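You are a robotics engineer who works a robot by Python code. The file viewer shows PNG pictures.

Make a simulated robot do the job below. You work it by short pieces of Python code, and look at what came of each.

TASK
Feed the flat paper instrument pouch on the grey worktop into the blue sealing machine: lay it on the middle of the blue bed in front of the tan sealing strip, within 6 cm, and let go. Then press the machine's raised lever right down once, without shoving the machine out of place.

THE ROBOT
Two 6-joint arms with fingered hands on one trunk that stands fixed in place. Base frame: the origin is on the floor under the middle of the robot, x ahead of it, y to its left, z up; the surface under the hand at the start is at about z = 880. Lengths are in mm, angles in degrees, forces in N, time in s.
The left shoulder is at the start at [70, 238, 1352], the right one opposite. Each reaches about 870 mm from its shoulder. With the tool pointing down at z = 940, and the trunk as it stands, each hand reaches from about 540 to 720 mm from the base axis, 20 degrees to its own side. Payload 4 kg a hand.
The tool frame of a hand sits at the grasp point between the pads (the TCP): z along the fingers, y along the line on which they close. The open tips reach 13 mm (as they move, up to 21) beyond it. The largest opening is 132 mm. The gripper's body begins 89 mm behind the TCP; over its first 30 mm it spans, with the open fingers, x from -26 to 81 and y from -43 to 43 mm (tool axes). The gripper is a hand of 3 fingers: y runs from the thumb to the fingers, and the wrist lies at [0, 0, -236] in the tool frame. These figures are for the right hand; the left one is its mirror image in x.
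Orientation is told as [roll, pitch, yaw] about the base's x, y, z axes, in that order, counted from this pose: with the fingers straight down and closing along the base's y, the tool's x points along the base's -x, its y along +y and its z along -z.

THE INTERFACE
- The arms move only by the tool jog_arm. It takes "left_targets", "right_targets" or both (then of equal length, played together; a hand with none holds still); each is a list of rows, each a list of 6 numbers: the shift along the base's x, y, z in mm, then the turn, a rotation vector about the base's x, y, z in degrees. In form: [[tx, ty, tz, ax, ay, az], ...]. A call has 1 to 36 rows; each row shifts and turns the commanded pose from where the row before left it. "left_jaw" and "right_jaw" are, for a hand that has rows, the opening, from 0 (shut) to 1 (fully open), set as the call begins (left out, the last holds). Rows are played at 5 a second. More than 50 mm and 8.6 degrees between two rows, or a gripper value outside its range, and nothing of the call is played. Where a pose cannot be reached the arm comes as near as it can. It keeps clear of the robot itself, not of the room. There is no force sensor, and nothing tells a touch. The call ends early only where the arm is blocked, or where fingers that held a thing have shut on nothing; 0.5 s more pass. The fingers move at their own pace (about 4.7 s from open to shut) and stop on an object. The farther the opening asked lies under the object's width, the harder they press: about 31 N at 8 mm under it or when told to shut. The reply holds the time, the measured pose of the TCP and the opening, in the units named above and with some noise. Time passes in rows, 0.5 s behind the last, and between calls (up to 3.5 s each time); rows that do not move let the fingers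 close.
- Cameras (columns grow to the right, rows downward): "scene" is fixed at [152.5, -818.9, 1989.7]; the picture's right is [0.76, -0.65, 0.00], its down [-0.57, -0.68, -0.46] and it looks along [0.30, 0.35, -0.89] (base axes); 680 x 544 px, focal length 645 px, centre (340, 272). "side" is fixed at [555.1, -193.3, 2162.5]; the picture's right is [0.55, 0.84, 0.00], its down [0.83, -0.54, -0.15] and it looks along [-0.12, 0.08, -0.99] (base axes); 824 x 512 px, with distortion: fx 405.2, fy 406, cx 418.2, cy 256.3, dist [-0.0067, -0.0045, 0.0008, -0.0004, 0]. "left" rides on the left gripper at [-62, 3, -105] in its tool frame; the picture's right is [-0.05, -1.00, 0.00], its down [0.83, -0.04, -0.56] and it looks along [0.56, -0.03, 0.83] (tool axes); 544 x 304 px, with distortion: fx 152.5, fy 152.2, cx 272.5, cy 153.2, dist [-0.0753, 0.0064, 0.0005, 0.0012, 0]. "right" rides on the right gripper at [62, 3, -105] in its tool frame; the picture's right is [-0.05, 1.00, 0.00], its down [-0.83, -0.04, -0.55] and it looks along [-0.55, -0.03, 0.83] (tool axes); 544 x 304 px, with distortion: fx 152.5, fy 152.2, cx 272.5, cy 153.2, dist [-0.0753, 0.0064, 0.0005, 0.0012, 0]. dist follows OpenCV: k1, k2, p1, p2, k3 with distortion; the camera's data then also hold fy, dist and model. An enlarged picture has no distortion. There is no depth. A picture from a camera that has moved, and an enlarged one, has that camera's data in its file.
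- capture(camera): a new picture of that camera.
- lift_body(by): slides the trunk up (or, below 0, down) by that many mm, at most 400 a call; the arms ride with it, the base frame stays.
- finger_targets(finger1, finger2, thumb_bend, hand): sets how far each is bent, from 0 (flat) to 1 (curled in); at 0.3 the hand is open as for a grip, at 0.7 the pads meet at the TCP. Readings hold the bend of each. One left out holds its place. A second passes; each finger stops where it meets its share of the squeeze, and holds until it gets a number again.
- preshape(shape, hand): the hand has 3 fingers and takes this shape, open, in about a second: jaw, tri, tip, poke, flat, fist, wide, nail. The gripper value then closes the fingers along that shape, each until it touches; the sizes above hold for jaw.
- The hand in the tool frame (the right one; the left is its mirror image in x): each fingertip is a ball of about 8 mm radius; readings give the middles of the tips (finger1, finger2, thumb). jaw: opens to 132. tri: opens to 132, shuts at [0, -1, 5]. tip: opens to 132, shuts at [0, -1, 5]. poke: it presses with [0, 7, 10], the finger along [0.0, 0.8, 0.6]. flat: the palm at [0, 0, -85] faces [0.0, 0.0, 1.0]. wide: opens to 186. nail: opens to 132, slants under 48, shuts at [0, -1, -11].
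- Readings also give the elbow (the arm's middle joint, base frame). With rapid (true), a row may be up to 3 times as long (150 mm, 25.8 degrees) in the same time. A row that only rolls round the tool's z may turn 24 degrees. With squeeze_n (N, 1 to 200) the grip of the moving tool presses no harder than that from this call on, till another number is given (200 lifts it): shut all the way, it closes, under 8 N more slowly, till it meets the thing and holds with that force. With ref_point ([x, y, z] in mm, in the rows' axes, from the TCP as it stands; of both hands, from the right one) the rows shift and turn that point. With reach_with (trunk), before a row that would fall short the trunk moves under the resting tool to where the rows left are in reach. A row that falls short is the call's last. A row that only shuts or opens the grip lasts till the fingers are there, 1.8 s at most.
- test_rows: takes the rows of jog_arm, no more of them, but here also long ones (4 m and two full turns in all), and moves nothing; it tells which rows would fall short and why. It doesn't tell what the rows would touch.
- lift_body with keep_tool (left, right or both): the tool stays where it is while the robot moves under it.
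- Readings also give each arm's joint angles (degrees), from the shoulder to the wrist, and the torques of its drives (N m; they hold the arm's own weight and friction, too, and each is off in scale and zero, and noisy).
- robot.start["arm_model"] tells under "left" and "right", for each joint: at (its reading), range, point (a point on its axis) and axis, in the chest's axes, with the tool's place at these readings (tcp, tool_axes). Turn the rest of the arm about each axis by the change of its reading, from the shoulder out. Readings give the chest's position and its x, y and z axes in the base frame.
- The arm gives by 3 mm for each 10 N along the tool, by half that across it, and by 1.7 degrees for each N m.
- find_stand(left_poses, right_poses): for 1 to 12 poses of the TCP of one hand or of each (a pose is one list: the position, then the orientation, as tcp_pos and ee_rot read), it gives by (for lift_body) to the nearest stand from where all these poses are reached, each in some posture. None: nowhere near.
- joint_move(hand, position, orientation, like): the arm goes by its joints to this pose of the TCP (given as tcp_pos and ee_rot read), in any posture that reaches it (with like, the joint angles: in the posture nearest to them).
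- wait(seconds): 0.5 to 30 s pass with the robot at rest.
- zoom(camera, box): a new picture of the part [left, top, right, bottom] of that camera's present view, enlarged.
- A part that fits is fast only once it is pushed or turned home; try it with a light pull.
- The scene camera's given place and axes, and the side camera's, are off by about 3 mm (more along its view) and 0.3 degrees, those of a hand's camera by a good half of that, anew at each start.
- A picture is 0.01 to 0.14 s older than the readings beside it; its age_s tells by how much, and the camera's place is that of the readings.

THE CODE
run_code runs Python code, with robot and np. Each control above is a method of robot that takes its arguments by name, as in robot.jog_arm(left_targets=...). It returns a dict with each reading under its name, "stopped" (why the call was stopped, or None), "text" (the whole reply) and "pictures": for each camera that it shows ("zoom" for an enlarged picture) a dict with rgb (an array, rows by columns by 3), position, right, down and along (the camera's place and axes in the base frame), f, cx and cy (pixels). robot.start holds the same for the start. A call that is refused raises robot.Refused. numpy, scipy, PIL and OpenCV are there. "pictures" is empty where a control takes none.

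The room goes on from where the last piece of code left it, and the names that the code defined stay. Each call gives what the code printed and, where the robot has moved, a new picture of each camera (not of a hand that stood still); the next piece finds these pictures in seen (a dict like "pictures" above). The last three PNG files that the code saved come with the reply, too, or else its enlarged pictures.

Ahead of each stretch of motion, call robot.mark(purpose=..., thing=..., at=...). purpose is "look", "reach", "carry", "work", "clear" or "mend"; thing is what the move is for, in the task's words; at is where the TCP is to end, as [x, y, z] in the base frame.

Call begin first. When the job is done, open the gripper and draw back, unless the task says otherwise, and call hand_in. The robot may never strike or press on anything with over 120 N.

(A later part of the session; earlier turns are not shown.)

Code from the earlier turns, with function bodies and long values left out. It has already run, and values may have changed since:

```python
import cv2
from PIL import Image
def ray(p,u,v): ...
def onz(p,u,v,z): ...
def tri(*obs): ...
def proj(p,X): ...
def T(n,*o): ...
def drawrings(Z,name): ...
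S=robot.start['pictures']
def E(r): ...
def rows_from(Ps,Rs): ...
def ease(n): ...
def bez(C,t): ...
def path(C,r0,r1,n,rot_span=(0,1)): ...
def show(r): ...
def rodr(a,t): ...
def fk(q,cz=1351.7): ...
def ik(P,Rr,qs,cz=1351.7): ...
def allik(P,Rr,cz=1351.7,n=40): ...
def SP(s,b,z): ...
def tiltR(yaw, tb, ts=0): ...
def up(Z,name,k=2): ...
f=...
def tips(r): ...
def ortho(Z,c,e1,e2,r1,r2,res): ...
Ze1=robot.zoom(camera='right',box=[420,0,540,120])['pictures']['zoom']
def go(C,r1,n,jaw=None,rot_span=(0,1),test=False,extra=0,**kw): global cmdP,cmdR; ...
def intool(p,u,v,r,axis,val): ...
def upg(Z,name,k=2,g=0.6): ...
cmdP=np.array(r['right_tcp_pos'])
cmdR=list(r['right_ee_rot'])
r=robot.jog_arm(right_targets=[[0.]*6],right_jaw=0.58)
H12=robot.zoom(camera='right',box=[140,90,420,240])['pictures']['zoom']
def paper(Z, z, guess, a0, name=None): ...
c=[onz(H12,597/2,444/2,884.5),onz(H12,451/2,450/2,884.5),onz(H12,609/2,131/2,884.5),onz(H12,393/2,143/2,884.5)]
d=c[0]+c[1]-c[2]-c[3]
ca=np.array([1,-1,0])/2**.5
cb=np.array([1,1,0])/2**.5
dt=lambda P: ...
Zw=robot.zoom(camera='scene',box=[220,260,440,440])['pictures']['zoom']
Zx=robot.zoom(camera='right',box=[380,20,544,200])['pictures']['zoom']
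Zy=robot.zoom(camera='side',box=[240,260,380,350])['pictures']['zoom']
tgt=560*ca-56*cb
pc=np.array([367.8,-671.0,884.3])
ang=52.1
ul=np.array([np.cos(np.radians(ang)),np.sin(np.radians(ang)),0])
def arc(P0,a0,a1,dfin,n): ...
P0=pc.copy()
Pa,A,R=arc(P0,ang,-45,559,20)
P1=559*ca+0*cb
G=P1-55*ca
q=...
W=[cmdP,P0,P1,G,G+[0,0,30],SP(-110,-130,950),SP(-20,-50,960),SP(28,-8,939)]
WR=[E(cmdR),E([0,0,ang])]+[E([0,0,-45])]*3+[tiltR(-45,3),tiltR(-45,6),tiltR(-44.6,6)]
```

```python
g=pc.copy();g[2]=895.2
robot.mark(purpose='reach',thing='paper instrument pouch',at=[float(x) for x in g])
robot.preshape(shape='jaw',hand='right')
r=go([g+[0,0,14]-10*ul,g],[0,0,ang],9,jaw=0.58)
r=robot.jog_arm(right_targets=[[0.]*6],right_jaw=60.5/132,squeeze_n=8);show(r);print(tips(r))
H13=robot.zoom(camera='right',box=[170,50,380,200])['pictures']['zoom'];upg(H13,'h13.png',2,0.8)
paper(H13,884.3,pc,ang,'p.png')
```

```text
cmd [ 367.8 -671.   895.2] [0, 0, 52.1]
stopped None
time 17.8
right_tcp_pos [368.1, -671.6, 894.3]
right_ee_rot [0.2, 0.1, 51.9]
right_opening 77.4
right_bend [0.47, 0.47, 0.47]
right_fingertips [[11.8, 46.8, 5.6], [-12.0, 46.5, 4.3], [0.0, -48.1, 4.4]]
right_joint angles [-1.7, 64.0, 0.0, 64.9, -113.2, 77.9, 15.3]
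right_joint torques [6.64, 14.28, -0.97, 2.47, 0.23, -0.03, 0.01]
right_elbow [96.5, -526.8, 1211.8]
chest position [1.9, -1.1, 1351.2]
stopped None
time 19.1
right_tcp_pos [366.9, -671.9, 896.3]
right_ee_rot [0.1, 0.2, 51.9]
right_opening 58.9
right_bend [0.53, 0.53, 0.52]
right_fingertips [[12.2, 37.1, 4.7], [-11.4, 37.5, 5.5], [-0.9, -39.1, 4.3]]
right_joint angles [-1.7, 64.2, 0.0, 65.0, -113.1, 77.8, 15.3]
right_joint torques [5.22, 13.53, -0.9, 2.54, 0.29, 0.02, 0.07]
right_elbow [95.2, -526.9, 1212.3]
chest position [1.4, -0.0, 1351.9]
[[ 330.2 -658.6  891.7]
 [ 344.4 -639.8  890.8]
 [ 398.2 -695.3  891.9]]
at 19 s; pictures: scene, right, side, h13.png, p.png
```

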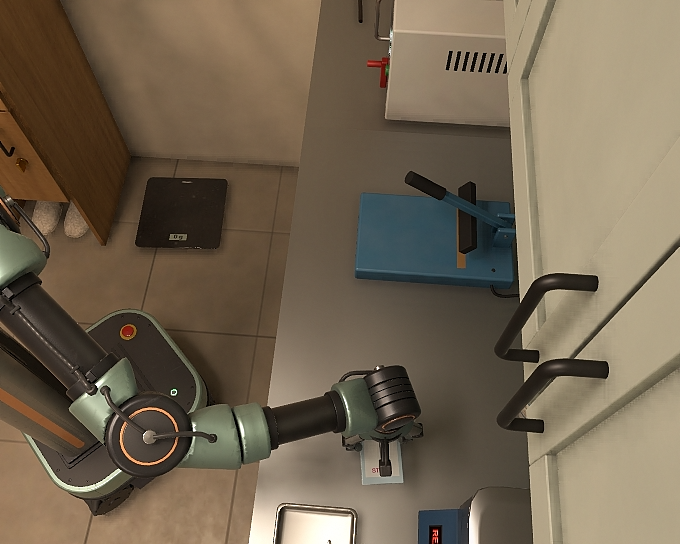

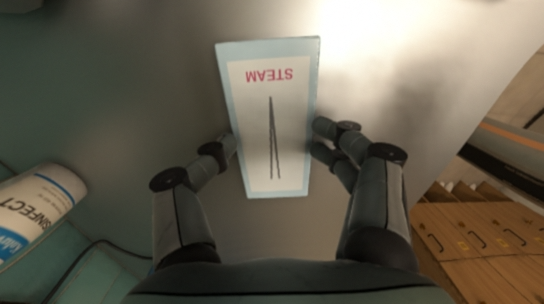

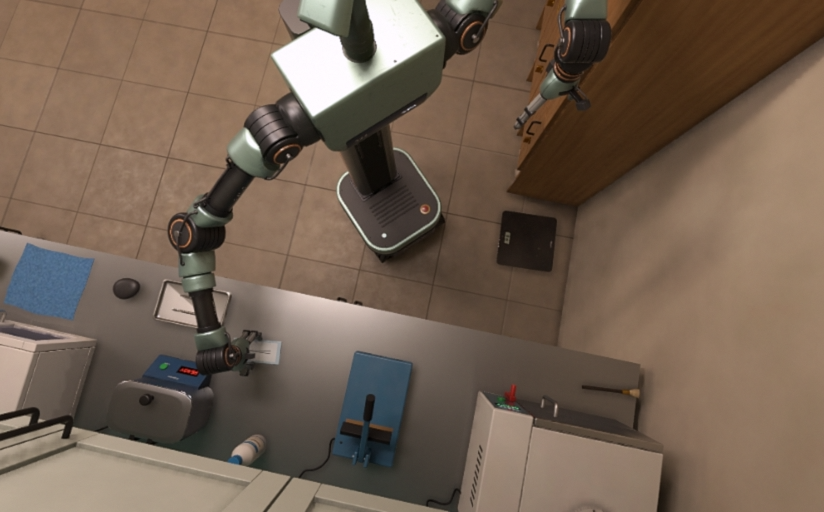

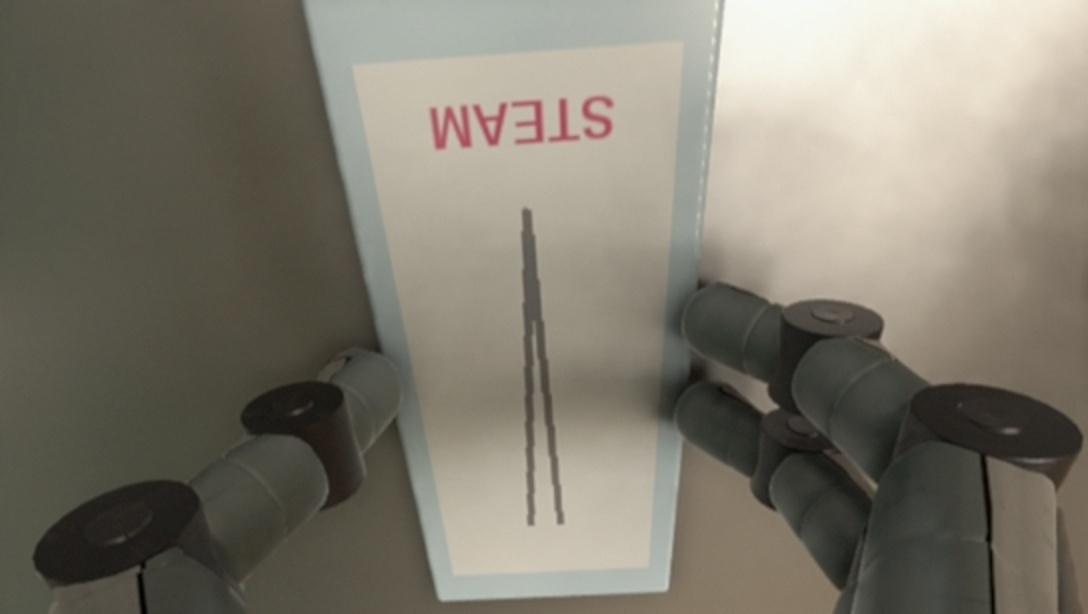

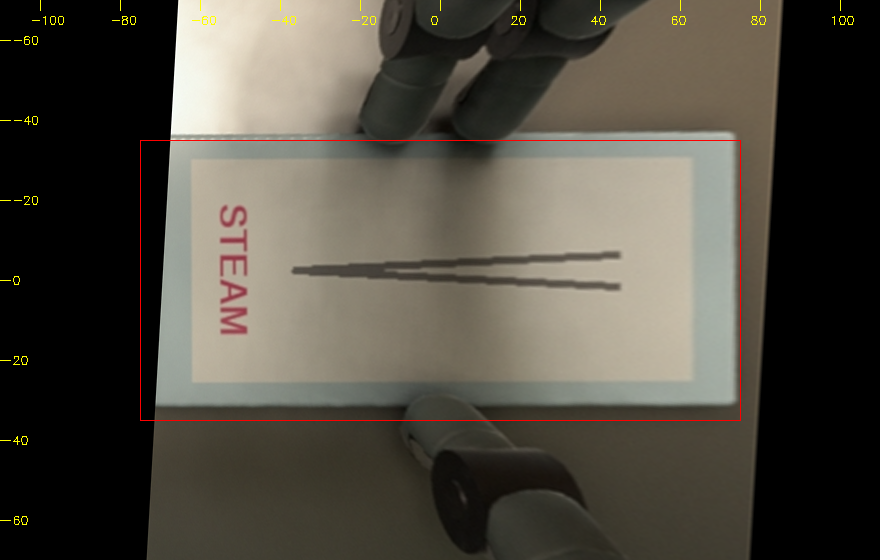

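```python
P0=cmdP.copy();P0[2]=893.5;P1[2]=893.5
robot.mark(purpose='carry',thing='paper instrument pouch',at=[float(x) for x in P1])
t=0.16
r=go([P0+(P1-P0)*0.01,P0+(P1-P0)*t],[0,0,ang+(-45-ang)*t],6)
H14=robot.zoom(camera='right',box=[170,25,380,215])['pictures']['zoom']
paper(H14,884.3,r['right_tcp_pos'],r['right_ee_rot'][2],'p.png')
```

```text
cmd [ 372.2 -626.9  893.5] [0, 0, 36.564]
stopped None
time 20.8
right_tcp_pos [372.3, -628.4, 895.7]
right_ee_rot [-0.9, 0.4, 36.8]
right_opening 62.0
right_bend [0.52, 0.52, 0.5]
right_fingertips [[12.2, 37.3, 4.6], [-11.8, 37.7, 4.8], [-0.3, -41.4, 3.8]]
right_joint angles [-8.4, 65.9, 0.0, 76.4, -112.4, 75.9, 40.6]
right_joint torques [4.41, 9.17, -0.91, 2.15, 0.91, 0.42, -0.02]
right_elbow [77.9, -533.0, 1217.6]
chest position [1.0, 0.1, 1351.8]
at 21 s; pictures: scene, right, side, p.png
```

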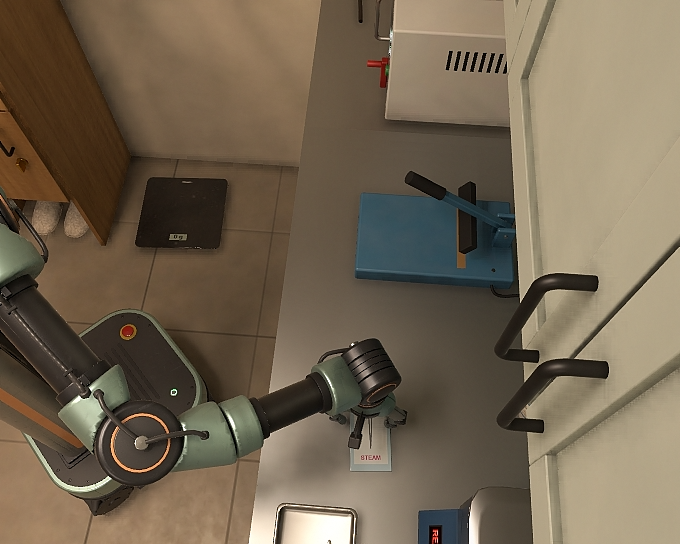

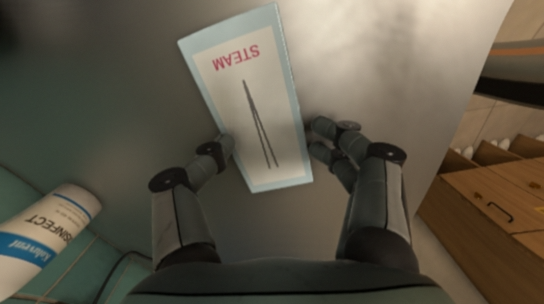

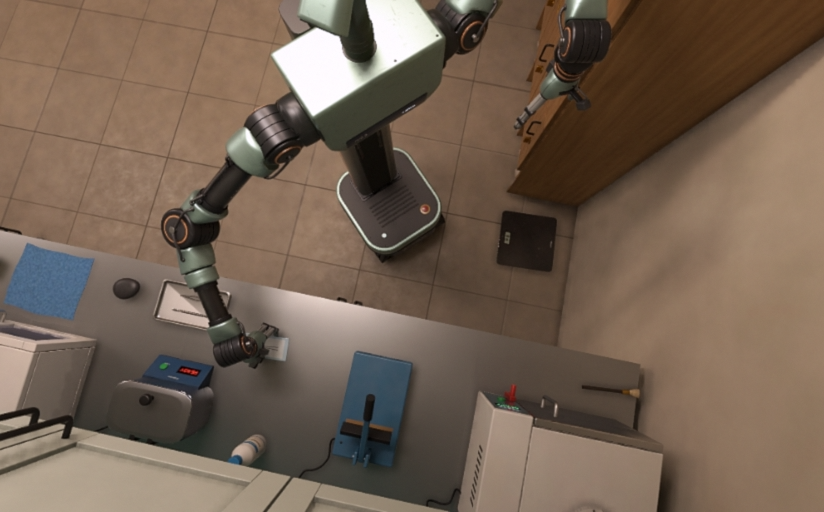

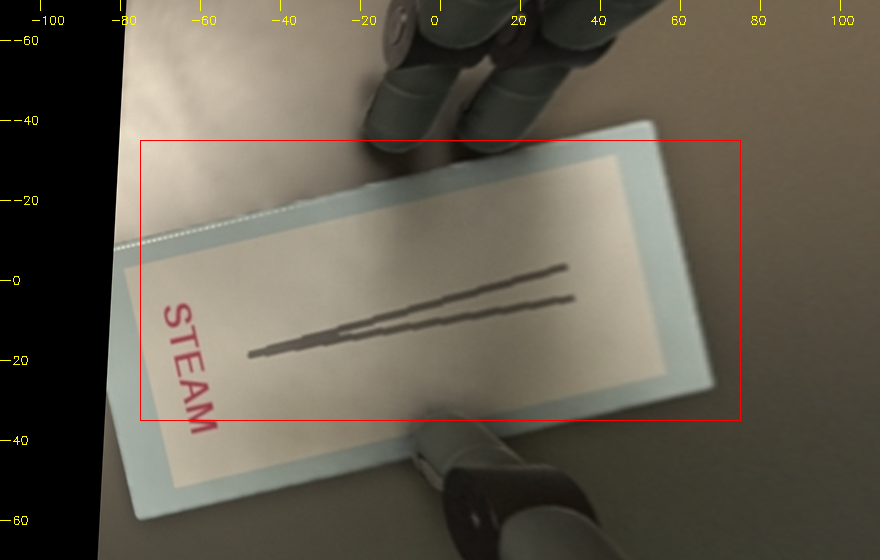

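```python
def U(a): return np.array([np.cos(np.radians(a)),np.sin(np.radians(a)),0])
def from_ortho(c,a0,px):
    e1=U(a0);e2=U(a0-90);P=[np.array([c[0],c[1],884.4])+(u/4-110)*e1+(v/4-70)*e2 for u,v in px]
    d=P[0]+P[1]-P[2]-P[3];return np.mean(P,0),float(np.degrees(np.arctan2(d[1],d[0])))
pc,ang=from_ortho(r['right_tcp_pos'],r['right_ee_rot'][2],[(616,155),(667,373),(124,269),(175,488)]);print(pc,ang,dt(pc))
Pa,A,R=arc(pc,ang,-45,560,12);print(R)
for dz in (60,90,120):
    cz=1351.7+dz;print('--',dz)
    q=np.array([0,55,0,55,-115,70,20.])
    for P,a in list(zip(Pa,A))[::2]:
        P=P-12*U(a);P[2]=894
        q,e=ik(P,E([0,0,a]),q,cz);print(P,round(a),q,round(e,1))
    G=Pa[-1]-55*ca;G[2]=887
    for name,P,Rr in [('pinch',G,E([0,0,-45])),('lift',G+[0,0,30],E([0,0,-45])),('mid',SP(-110,-130,950),tiltR(-45,3)),('side',SP(-20,-50,960),tiltR(-45,6)),
       ('place6',SP(28,-8,939),tiltR(-44.6,6)),('up2',SP(30,-20,1140),tiltR(-44.6,12)),('top',SP(105,0,1120),tiltR(-44.6,12)),('down',SP(62,0,985),tiltR(-44.6,8))]:
        q,e=ik(P,Rr,q,cz);print(name,P,q,round(e,1))
```

```text
[ 369.6 -643.3  884.4] 49.9008852721693 [ 716.2 -193.6]
143.92613330002953
-- 60
[ 361.8 -652.5  894. ] 50 [   0.5   55.5    0.    60.2 -121.    74.2   14.9] 0.0
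[ 348.  -639.3  894. ] 43 [  -6.6   58.2    0.    66.7 -117.3   71.9   26.4] 0.0
[ 321.3 -599.9  894. ] 25 [ -21.4   64.7    0.    80.7 -111.6   65.    55.5] 0.0
[ 306.5 -539.9  894. ] 2 [ -30.6   67.9    0.    94.4 -114.4   61.2   92.1] 0.0
[ 316.1 -478.9  894. ] -20 [ -26.    58.8    0.   102.4 -125.5   70.9  121.6] 0.0
[ 339.4 -437.3  894. ] -38 [ -18.1   47.2    0.   104.2 -135.2   81.9  138.4] 0.0
[ 352. -423.  894.] -45 [ -14.6   42.5    0.   103.8 -139.    85.8  144.3] 0.0
pinch [ 321.6 -392.6  887. ] [ -20.5   40.3    0.   110.1 -142.6   85.3  147.9] 0.0
lift [ 321.6 -392.6  917. ] [ -21.6   46.1    0.   114.9 -137.7   86.5  152.7] 0.0
mid [ 428.4 -362.3  950. ] [   1.5   29.5    0.   104.4 -147.6  101.7  142.7] 0.0
side [ 548.7 -368.6  960. ] [  23.9   21.1    0.    78.3 -155.6   99.1  131.6] 0.0
place6 [ 612.3 -372.4  939. ] [  38.3   16.6    0.    52.9 -162.1   89.   124.8] 0.0
up2 [ 605.3 -382.3 1140. ] [  43.9   25.5    0.    77.5 -148.1  114.7  133.3] 0.0
top [ 672.8 -420.7 1120. ] [  60.1   22.6    0.    44.4 -157.7  100.3  120.4] 0.0
down [ 642.1 -390.5  985. ] [  46.3   18.4    0.    46.5 -160.6   90.1  122.3] 0.0
-- 90
[ 361.8 -652.5  894. ] 50 [   4.7   51.1    0.    53.2 -125.4   72.    10.8] 0.0
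[ 348.  -639.3  894. ] 43 [  -2.3   53.2    0.    60.5 -122.1   70.8   22.4] 0.0
[ 321.3 -599.9  894. ] 25 [ -16.1   57.5    0.    75.3 -117.9   66.5   51.2] 0.0
[ 306.5 -539.9  894. ] 2 [ -24.8   58.6    0.    89.3 -121.1   64.9   86.9] 0.0
[ 316.1 -478.9  894. ] -20 [ -22.6   51.2    0.    97.4 -130.9   72.2  116.4] 0.0
[ 339.4 -437.3  894. ] -38 [ -16.5   41.8    0.    99.2 -139.6   80.5  134.2] 0.0
[ 352. -423.  894.] -45 [ -13.4   37.9    0.    98.8 -143.    83.6  140.4] 0.0
pinch [ 321.6 -392.6  887. ] [ -19.3   35.4    0.   105.  -146.6   83.2  143.7] 0.0
lift [ 321.6 -392.6  917. ] [ -20.5   40.3    0.   110.1 -142.6   85.3  147.9] 0.0
mid [ 428.4 -362.3  950. ] [   0.8   27.1    0.   100.3 -150.5   97.7  140.1] 0.0
side [ 548.7 -368.6  960. ] [  23.3   19.9    0.    74.  -156.9   94.5  130.1] 0.0
place6 [ 612.3 -372.4  939. ] [  39.2   15.8    0.    46.1 -162.8   83.2  123.3] 0.0
up2 [ 605.3 -382.3 1140. ] [  41.1   25.1    0.    76.5 -148.5  111.   132.4] 0.0
top [ 672.8 -420.7 1120. ] [  58.5   22.3    0.    42.  -157.6   96.4  119.6] 0.0
down [ 642.1 -390.5  985. ] [  47.    17.7    0.    40.  -161.2   84.4  120.7] 0.0
-- 120
[ 361.8 -652.5  894. ] 50 [   9.8   47.     0.    44.2 -129.4   68.8    5.9] 0.0
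[ 348.  -639.3  894. ] 43 [   2.3   48.7    0.    52.8 -126.3   68.6   17.9] 0.0
[ 321.3 -599.9  894. ] 25 [ -11.5   51.8    0.    69.  -122.8   66.3   46.8] 0.0
[ 306.5 -539.9  894. ] 2 [ -20.4   51.7    0.    83.6 -126.2   65.9   82. ] 0.0
[ 316.1 -478.9  894. ] -20 [ -19.6   45.2    0.    91.8 -135.3   71.7  111.8] 0.0
[ 339.4 -437.3  894. ] -38 [ -14.7   37.2    0.    93.6 -143.3   78.3  130.2] 0.0
[ 352. -423.  894.] -45 [ -12.1   33.9    0.    93.2 -146.4   80.7  136.8] 0.0
pinch [ 321.6 -392.6  887. ] [ -17.9   31.3    0.    99.4 -149.9   80.2  139.9] 0.0
lift [ 321.6 -392.6  917. ] [ -19.3   35.4    0.   105.  -146.6   83.2  143.7] 0.0
mid [ 428.4 -362.3  950. ] [   0.4   24.8    0.    95.7 -153.    93.5  137.6] 0.0
side [ 548.7 -368.6  960. ] [  23.2   18.8    0.    69.  -158.    89.6  128.5] 0.0
place6 [ 612.3 -372.4  939. ] [  41.5   14.9    0.    36.7 -163.5   76.3  121.4] 0.0
up2 [ 605.3 -382.3 1140. ] [  38.7   24.6    0.    74.9 -149.1  107.2  131.3] 0.0
top [ 672.8 -420.7 1120. ] [  57.5   21.8    0.    38.3 -157.7   92.   118.4] 0.0
down [ 642.1 -390.5  985. ] [  49.5   16.9    0.    30.2 -161.9   77.3  118.6] 0.0
at 21 s; pictures: none, as the robot has not moved
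```

```python
g=pc-12*U(ang);g[2]=894.5
robot.mark(purpose='mend',thing='paper instrument pouch',at=[float(x) for x in g])
r=go([cmdP+[0,0,14],g+[0,0,12]],[0.6,0,ang],6,jaw=76/132,rot_span=(0.35,1))
r=robot.lift_body(by=80,keep_tool='right');show(r)
H15=robot.zoom(camera='right',box=[170,25,380,215])['pictures']['zoom']
paper(H15,884.4,pc,ang,'p.png')
```

```text
cmd [ 361.8 -652.5  906.5] [0.6, 0, 49.9008852721693]
stopped None
time 22.4
right_tcp_pos [362.8, -653.3, 906.5]
right_ee_rot [0.8, -0.2, 49.9]
right_opening 76.2
right_bend [0.47, 0.47, 0.47]
right_fingertips [[11.7, 44.6, 5.2], [-12.0, 45.0, 4.7], [0.2, -47.3, 4.7]]
right_joint angles [-8.5, 68.7, 0.0, 71.7, -107.4, 76.1, 22.4]
right_joint torques [5.59, 14.61, -0.94, 2.36, 0.3, -0.08, 0.04]
right_elbow [79.9, -536.7, 1233.3]
chest position [1.8, -1.6, 1351.4]
stopped None
time 24.3
right_tcp_pos [362.0, -653.3, 906.5]
right_ee_rot [0.8, -0.1, 49.9]
right_opening 76.2
right_bend [0.47, 0.47, 0.47]
right_fingertips [[11.7, 44.6, 5.2], [-12.0, 45.0, 4.7], [0.2, -47.3, 4.7]]
right_joint angles [2.4, 54.2, 0.0, 57.7, -122.3, 74.7, 13.3]
right_joint torques [6.21, 13.65, -0.97, 3.68, 0.29, 0.04, 0.08]
right_elbow [108.6, -498.7, 1246.6]
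chest position [1.0, -2.0, 1431.1]
at 24 s; pictures: scene, right, left, side, p.png
```

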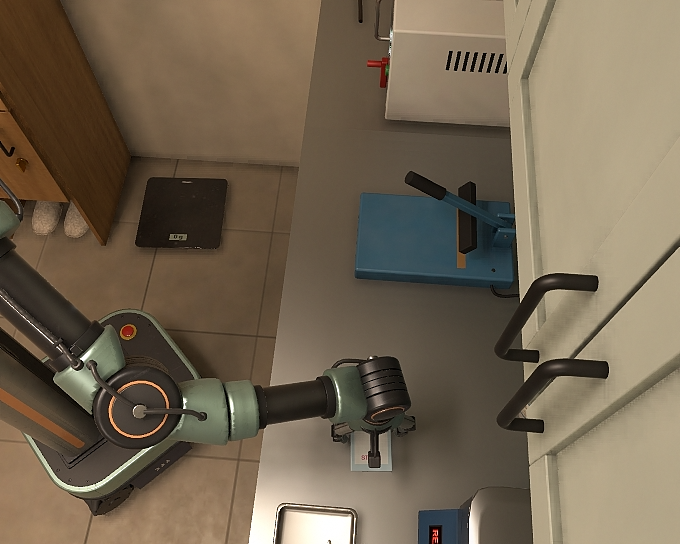

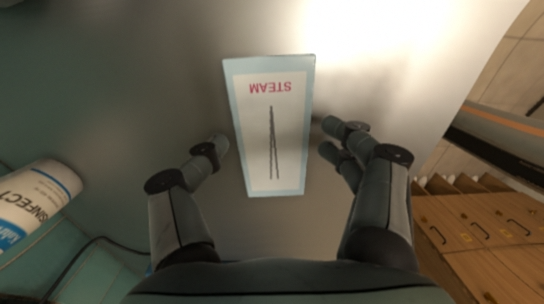

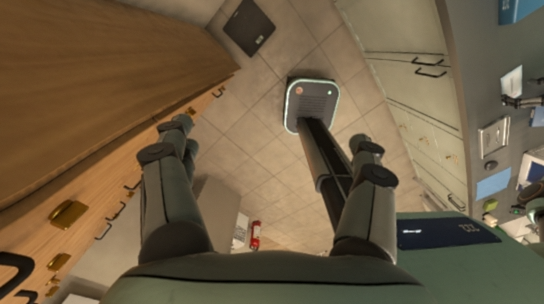

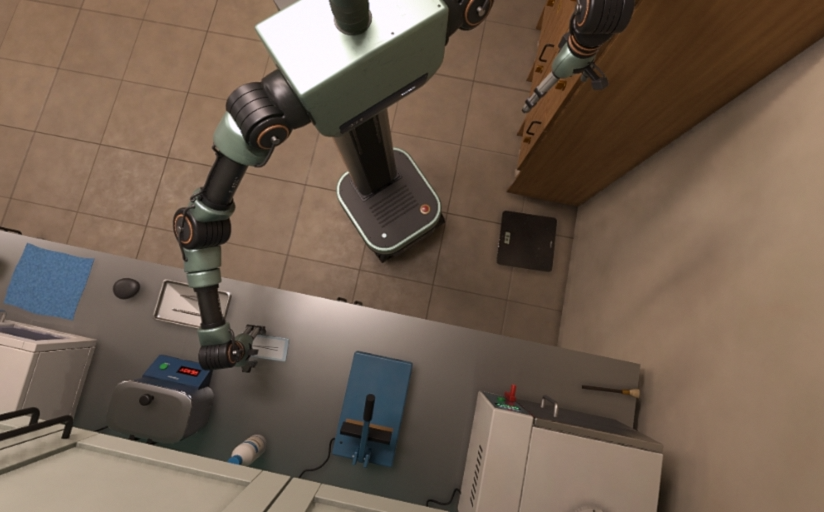

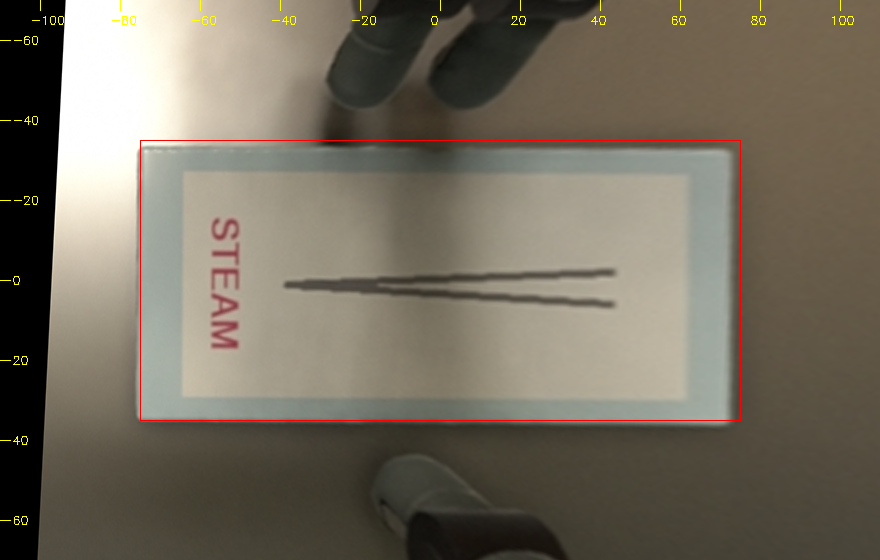

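```python
pc=pc-1.2*U(ang)+1.3*U(ang-90)
Cc=pc+143*U(ang);Cc[2]=893.7;Rh=143+13
def arc_go(a1,n,jaw=None,down=0,z=None,test=False):
    global cmdP,cmdR
    a0=cmdR[2];Ps=[cmdP.copy()];Rs=[E(cmdR)]
    C=Cc.copy()
    if z is not None: C[2]=z
    st=C-Rh*U(a0)
    if down:
        for s in ease(down)[1:]: Ps.append(cmdP+(st-cmdP)*s);Rs.append(E(cmdR))
    for s in ease(n)[1:]:
        a=a0+(a1-a0)*s;Ps.append(C-Rh*U(a));Rs.append(E([cmdR[0],cmdR[1],a]))
    rows=rows_from(Ps,Rs);t=robot.test_rows(right_targets=rows)['text']
    if test or 'would fall short' in t: print(t);return
    kw={} if jaw is None else dict(right_jaw=jaw)
    r=robot.jog_arm(right_targets=rows,**kw);cmdP=Ps[-1];cmdR=[cmdR[0],cmdR[1],a1];print('cmd',cmdP,cmdR);show(r);print(tips(r));return r
robot.mark(purpose='work',thing='paper instrument pouch',at=[float(x) for x in Cc-Rh*U(-45)])
r=arc_go(20,10,jaw=69/132,down=3)
H16=robot.zoom(camera='right',box=[150,25,400,215])['pictures']['zoom']
paper(H16,884.4,r['right_tcp_pos'],r['right_ee_rot'][2],'p.png')
```

```text
cmd [ 315.3 -589.   893.7] [0.6, 0, 20]
stopped None
time 27.4
right_tcp_pos [314.4, -589.5, 894.9]
right_ee_rot [0.3, 0.2, 20.1]
right_opening 68.5
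right_bend [0.49, 0.49, 0.49]
right_fingertips [[12.4, 42.9, 5.4], [-11.7, 42.7, 5.1], [-0.3, -43.9, 3.5]]
right_joint angles [-20.6, 61.0, 0.0, 80.2, -115.0, 65.3, 60.3]
right_joint torques [3.46, 9.6, -0.92, 2.08, 0.41, 0.07, 0.02]
right_elbow [43.8, -516.5, 1276.3]
chest position [1.7, -0.4, 1432.0]
[[ 288.  -553.5  889.8]
 [ 310.7 -545.4  890. ]
 [ 329.7 -630.6  891.2]]
at 27 s; pictures: scene, right, side, p.png
```

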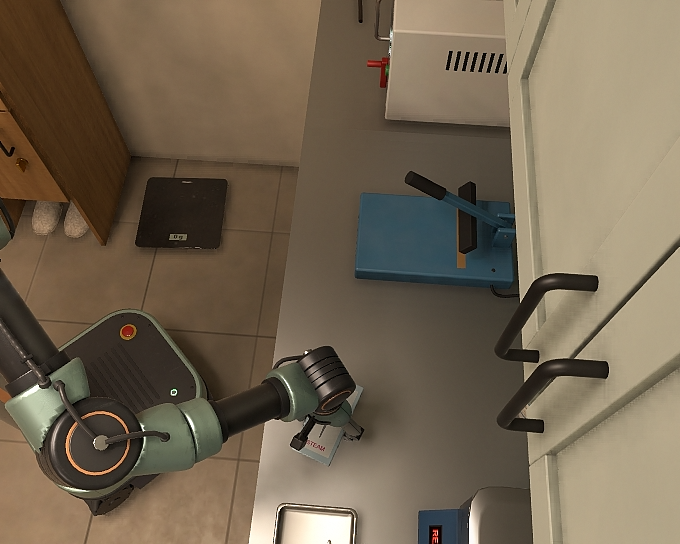

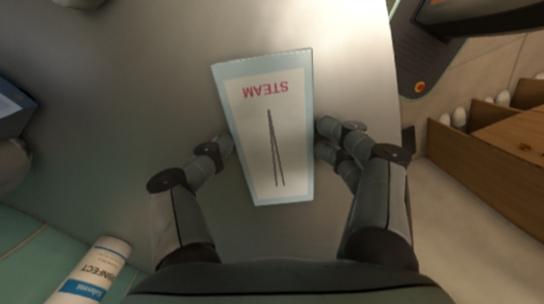

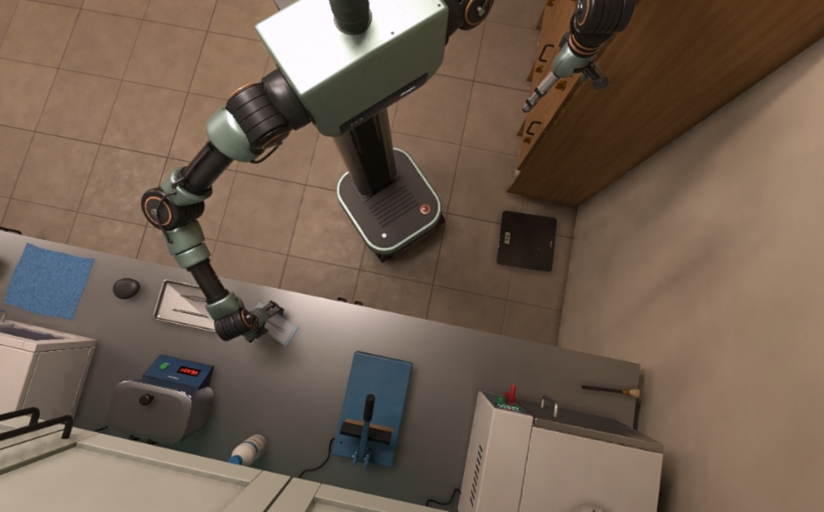

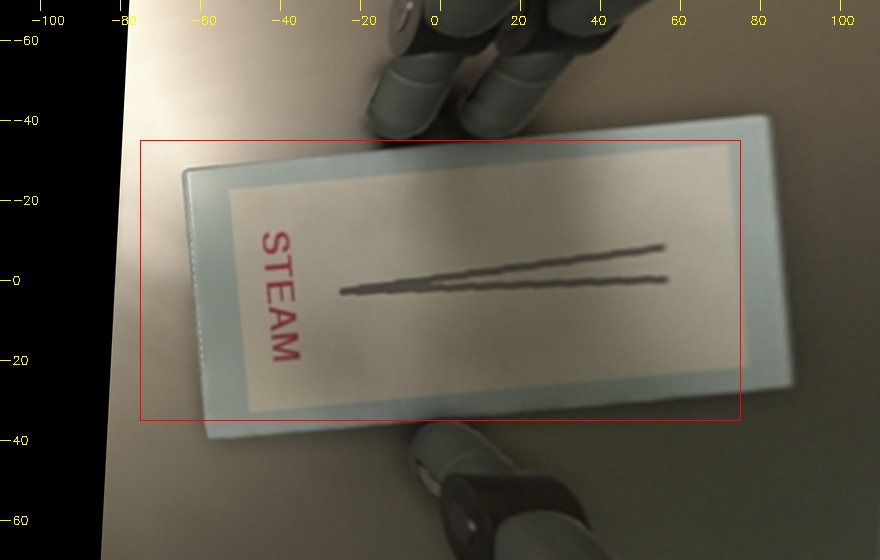

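```python
print(dt(Cc))
r=arc_go(-48,18)
H17=robot.zoom(camera='right',box=[150,25,400,215])['pictures']['zoom']
paper(H17,884.4,r['right_tcp_pos'],r['right_ee_rot'][2],'p.png')
```

```text
[705.4 -52.2]
cmd [ 357.5 -419.8  893.7] [0.6, 0, -48]
stopped None
time 31.8
right_tcp_pos [358.2, -421.2, 894.2]
right_ee_rot [0.6, 0.2, -47.9]
right_opening 69.1
right_bend [0.49, 0.49, 0.49]
right_fingertips [[12.0, 41.5, 4.7], [-11.9, 42.8, 5.4], [-0.3, -43.9, 3.5]]
right_joint angles [-13.1, 39.0, 0.0, 100.2, -141.5, 84.4, 144.3]
right_joint torques [4.38, 7.18, -0.98, 5.13, 0.26, -0.09, 0.02]
right_elbow [40.9, -437.9, 1182.3]
chest position [2.1, 0.1, 1432.0]
[[ 381.  -384.4  890. ]
 [ 398.  -401.3  889.2]
 [ 325.8 -450.8  890.2]]
at 32 s; pictures: scene, right, side, p.png
```

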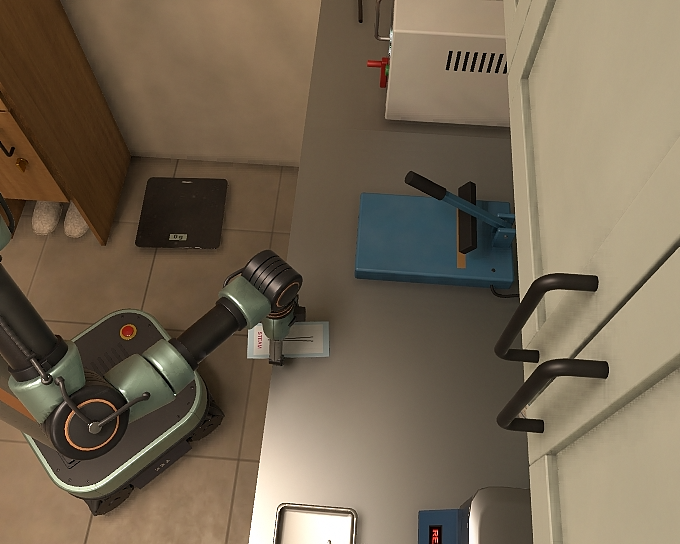

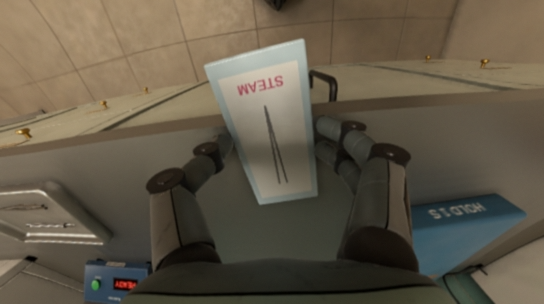

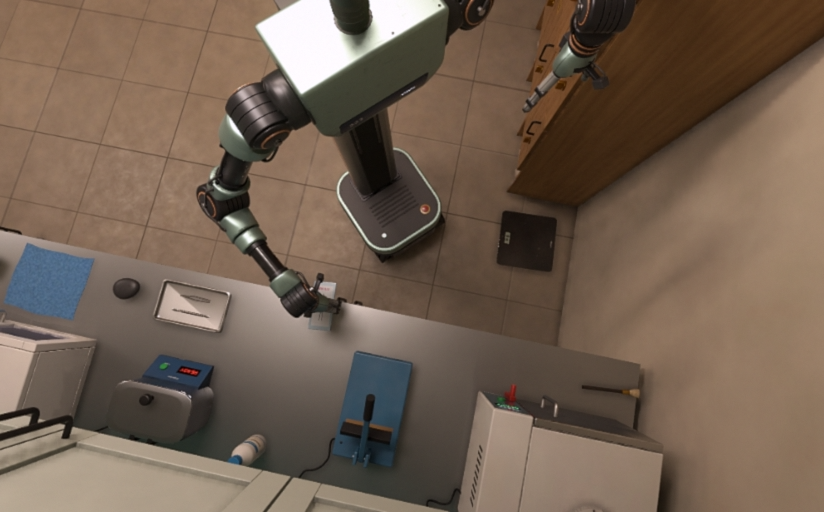

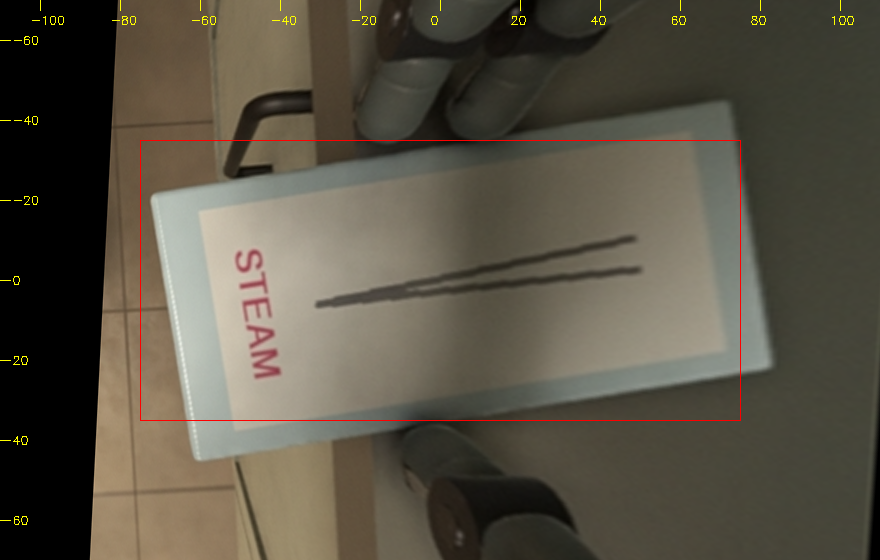

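```python
Zl=robot.zoom(camera='right',box=[405,180,535,270])['pictures']['zoom'];Image.fromarray(Zl['rgb'][::-1,::-1]).save('label.png')
pc,ang=from_ortho(r['right_tcp_pos'],r['right_ee_rot'][2],[(691,131),(726,350),(198,211),(234,431)]);print(pc,ang,dt(pc))
g=pc-54*U(ang)+0.5*U(ang+90);g[2]=886.5
robot.mark(purpose='reach',thing='paper instrument pouch',at=[float(x) for x in g])
a=pc-7*U(ang)+0.5*U(ang+90);a[2]=896
Ps1,Rs1=path([cmdP,a],cmdR,[0.5,0,ang],3)
b=g.copy();b[2]=897
Ps2,Rs2=path([a,b,b,b,g],[0.5,0,ang],[0.5,0,ang],10)
Ps=np.vstack([Ps1,Ps2[1:]]);Rs=Rs1+Rs2[1:]
for P in Ps: print(dt(P),P[2].round(1),'finger2 d',dt(P+12*U(ang)+48*U(ang+90))[0].round(1))
```

```text
[ 361.8 -425.5  884.4] -38.616991950526625 [556.7 -45. ]
[549.6 -44. ] 893.7 finger2 d 556.2
[549.6 -44.3] 894.3 finger2 d 556.2
[549.6 -45. ] 895.4 finger2 d 556.2
[549.7 -45.3] 896.0 finger2 d 556.2
[548.1 -45.5] 896.0 finger2 d 554.7
[543.9 -45.9] 896.1 finger2 d 550.5
[537.8 -46.6] 896.3 finger2 d 544.4
[530.3 -47.5] 896.4 finger2 d 536.9
[522.1 -48.4] 896.6 finger2 d 528.7
[514.  -49.3] 896.7 finger2 d 520.6
[506.5 -50.1] 896.4 finger2 d 513.1
[503.  -50.5] 892.3 finger2 d 509.6
[502.9 -50.5] 888.1 finger2 d 509.5
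[502.9 -50.5] 886.5 finger2 d 509.5
at 32 s; pictures: label.png
```

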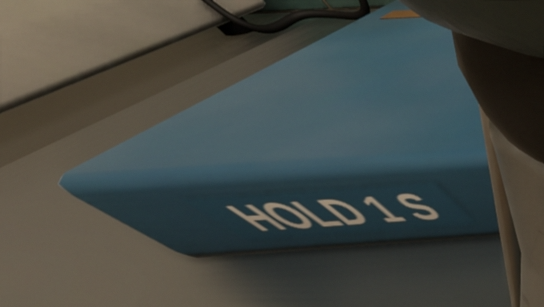

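```python
def play(Ps,Rs,jaw=None,extra=0,**kw):
    global cmdP,cmdR
    rows=rows_from(Ps,Rs)+[[0.]*6]*extra;t=robot.test_rows(right_targets=rows)['text']
    if 'would fall short' in t: print(t);return
    if jaw is not None: kw['right_jaw']=jaw
    r=robot.jog_arm(right_targets=rows,**kw);cmdP=np.array(Ps[-1]);cmdR=list(Rs[-1].as_euler('xyz',degrees=True));print('cmd',cmdP,np.array(cmdR));show(r);print(tips(r));return r
r=play(Ps,Rs,jaw=81/132)
H18=robot.zoom(camera='right',box=[170,90,390,225])['pictures']['zoom'];upg(H18,'h18.png',2,0.8)
paper(H18,884.4,np.array(r['right_tcp_pos'])+54*U(r['right_ee_rot'][2]),r['right_ee_rot'][2],'p.png')
LC=robot.capture(camera='left')['pictures']['left'];u,v=proj(LC,[r['right_tcp_pos']])[0];print(u,v)
L7=robot.zoom(camera='left',box=[int(u-20),int(v-16),int(u+22),int(v+12)])['pictures']['zoom'];upg(L7,'l7.png',2,0.8)
```

```text
cmd [ 319.9 -391.4  886.5] [  0.5   0.  -38.6]
stopped None
time 34.6
right_tcp_pos [318.8, -392.2, 887.1]
right_ee_rot [0.5, 0.4, -38.9]
right_opening 81.6
right_bend [0.45, 0.45, 0.45]
right_fingertips [[12.5, 48.8, 5.1], [-11.8, 49.2, 5.0], [0.4, -50.0, 3.9]]
right_joint angles [-20.4, 37.8, 0.0, 107.0, -144.1, 83.1, 139.2]
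right_joint torques [3.05, 5.73, -0.95, 4.96, 0.23, -0.11, -0.01]
right_elbow [7.7, -433.6, 1184.7]
chest position [2.0, 0.0, 1432.0]
[[ 339.7 -346.3  882.5]
 [ 358.9 -361.3  882.4]
 [ 287.1 -430.8  882.8]]
457.08886547364114 93.5240300640531
at 35 s; pictures: scene, right, side, h18.png, p.png, l7.png
```

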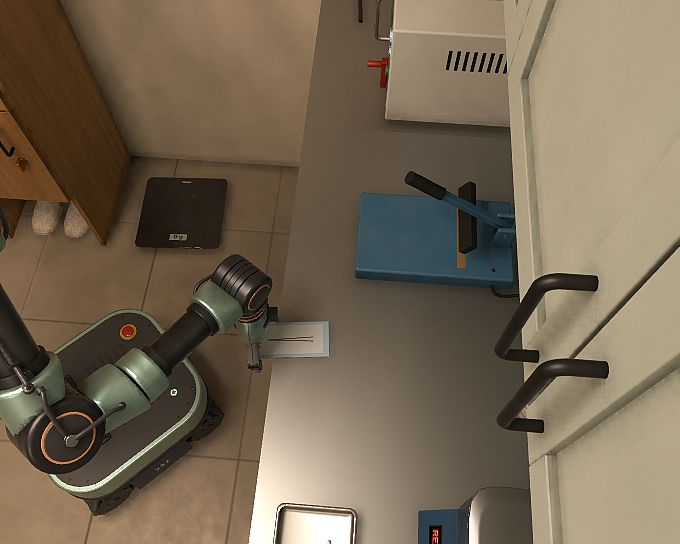

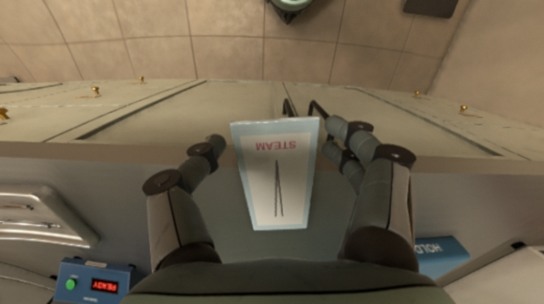

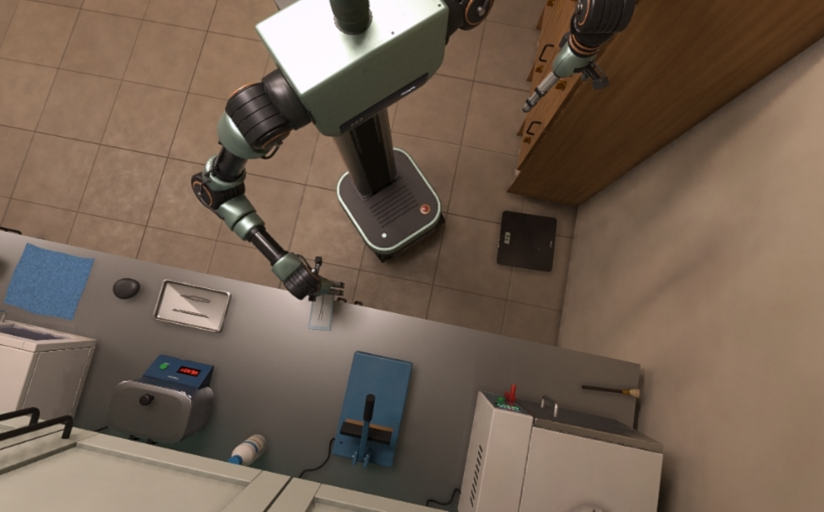

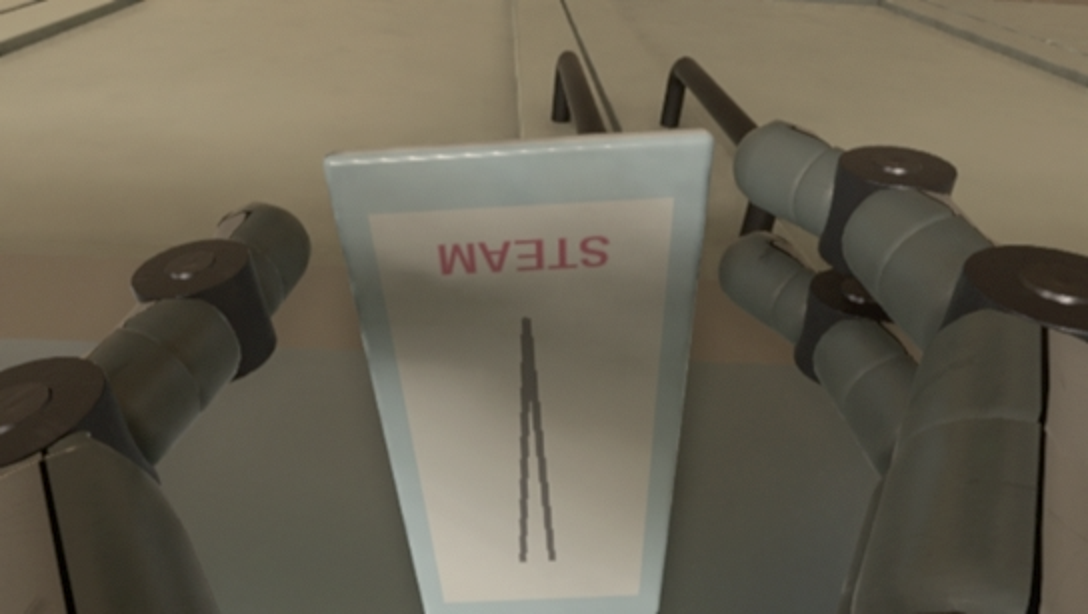

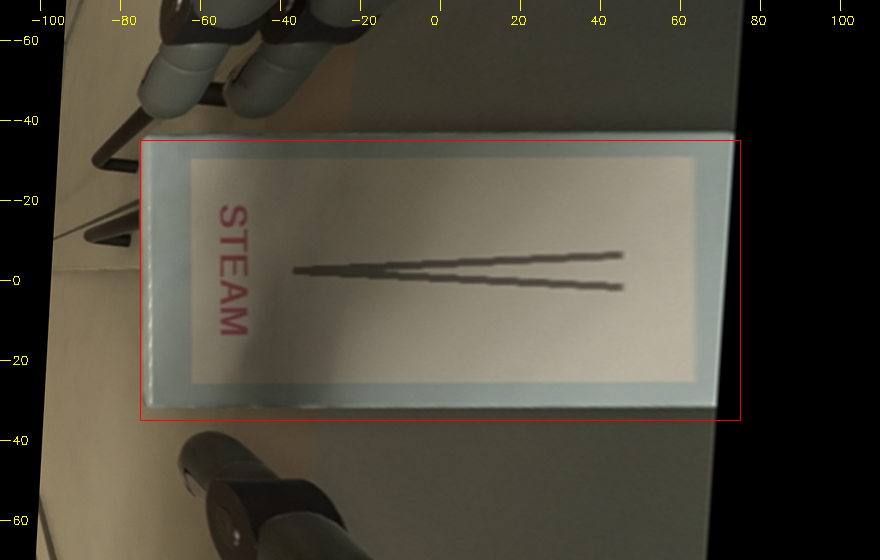

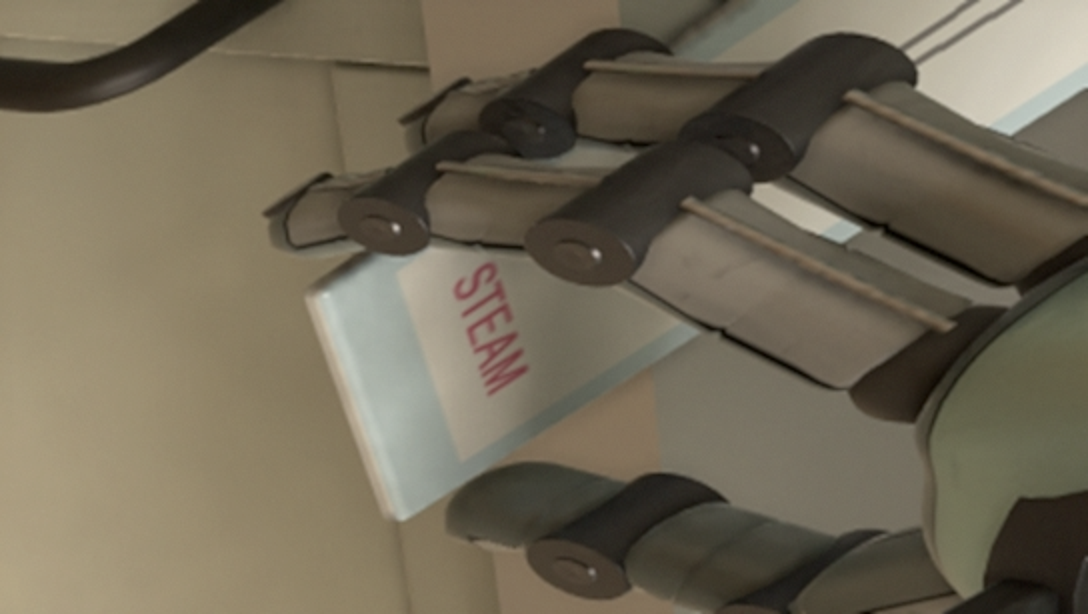

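```python
g=cmdP+2.5*U(ang+90)+1.5*U(ang)+[0,0,-0.7]
r=play([cmdP,g],[E(cmdR),E([0.5,-0.3,ang])],jaw=0.0,extra=6,squeeze_n=16)
H19=robot.zoom(camera='right',box=[160,95,400,240])['pictures']['zoom'];upg(H19,'h19.png',2,0.8)
paper(H19,884.4,np.array(r['right_tcp_pos'])+54*U(r['right_ee_rot'][2]),r['right_ee_rot'][2],'p.png')
L8=robot.zoom(camera='left',box=[int(u-20),int(v-16),int(u+22),int(v+12)])['pictures']['zoom'];upg(L8,'l8.png',2,0.8)
```

```text
cmd [ 322.6 -390.3  885.8] [  0.5  -0.3 -38.6]
stopped None
time 36.1
right_tcp_pos [321.7, -391.6, 885.7]
right_ee_rot [0.5, -0.1, -38.4]
right_opening 64.3
right_bend [0.51, 0.51, 0.5]
right_fingertips [[11.7, 40.2, 5.1], [-12.0, 39.4, 5.2], [-0.1, -42.1, 4.0]]
right_joint angles [-20.1, 37.0, 0.0, 106.9, -145.1, 83.2, 138.5]
right_joint torques [3.08, 6.13, -0.87, 5.3, 0.27, -0.06, 0.04]
right_elbow [10.3, -428.5, 1183.1]
chest position [2.0, 0.0, 1432.0]
[[ 337.5 -352.8  880.9]
 [ 355.6 -368.1  880.9]
 [ 295.7 -424.6  881.3]]
at 36 s; pictures: scene, right, side, h19.png, p.png, l8.png
```

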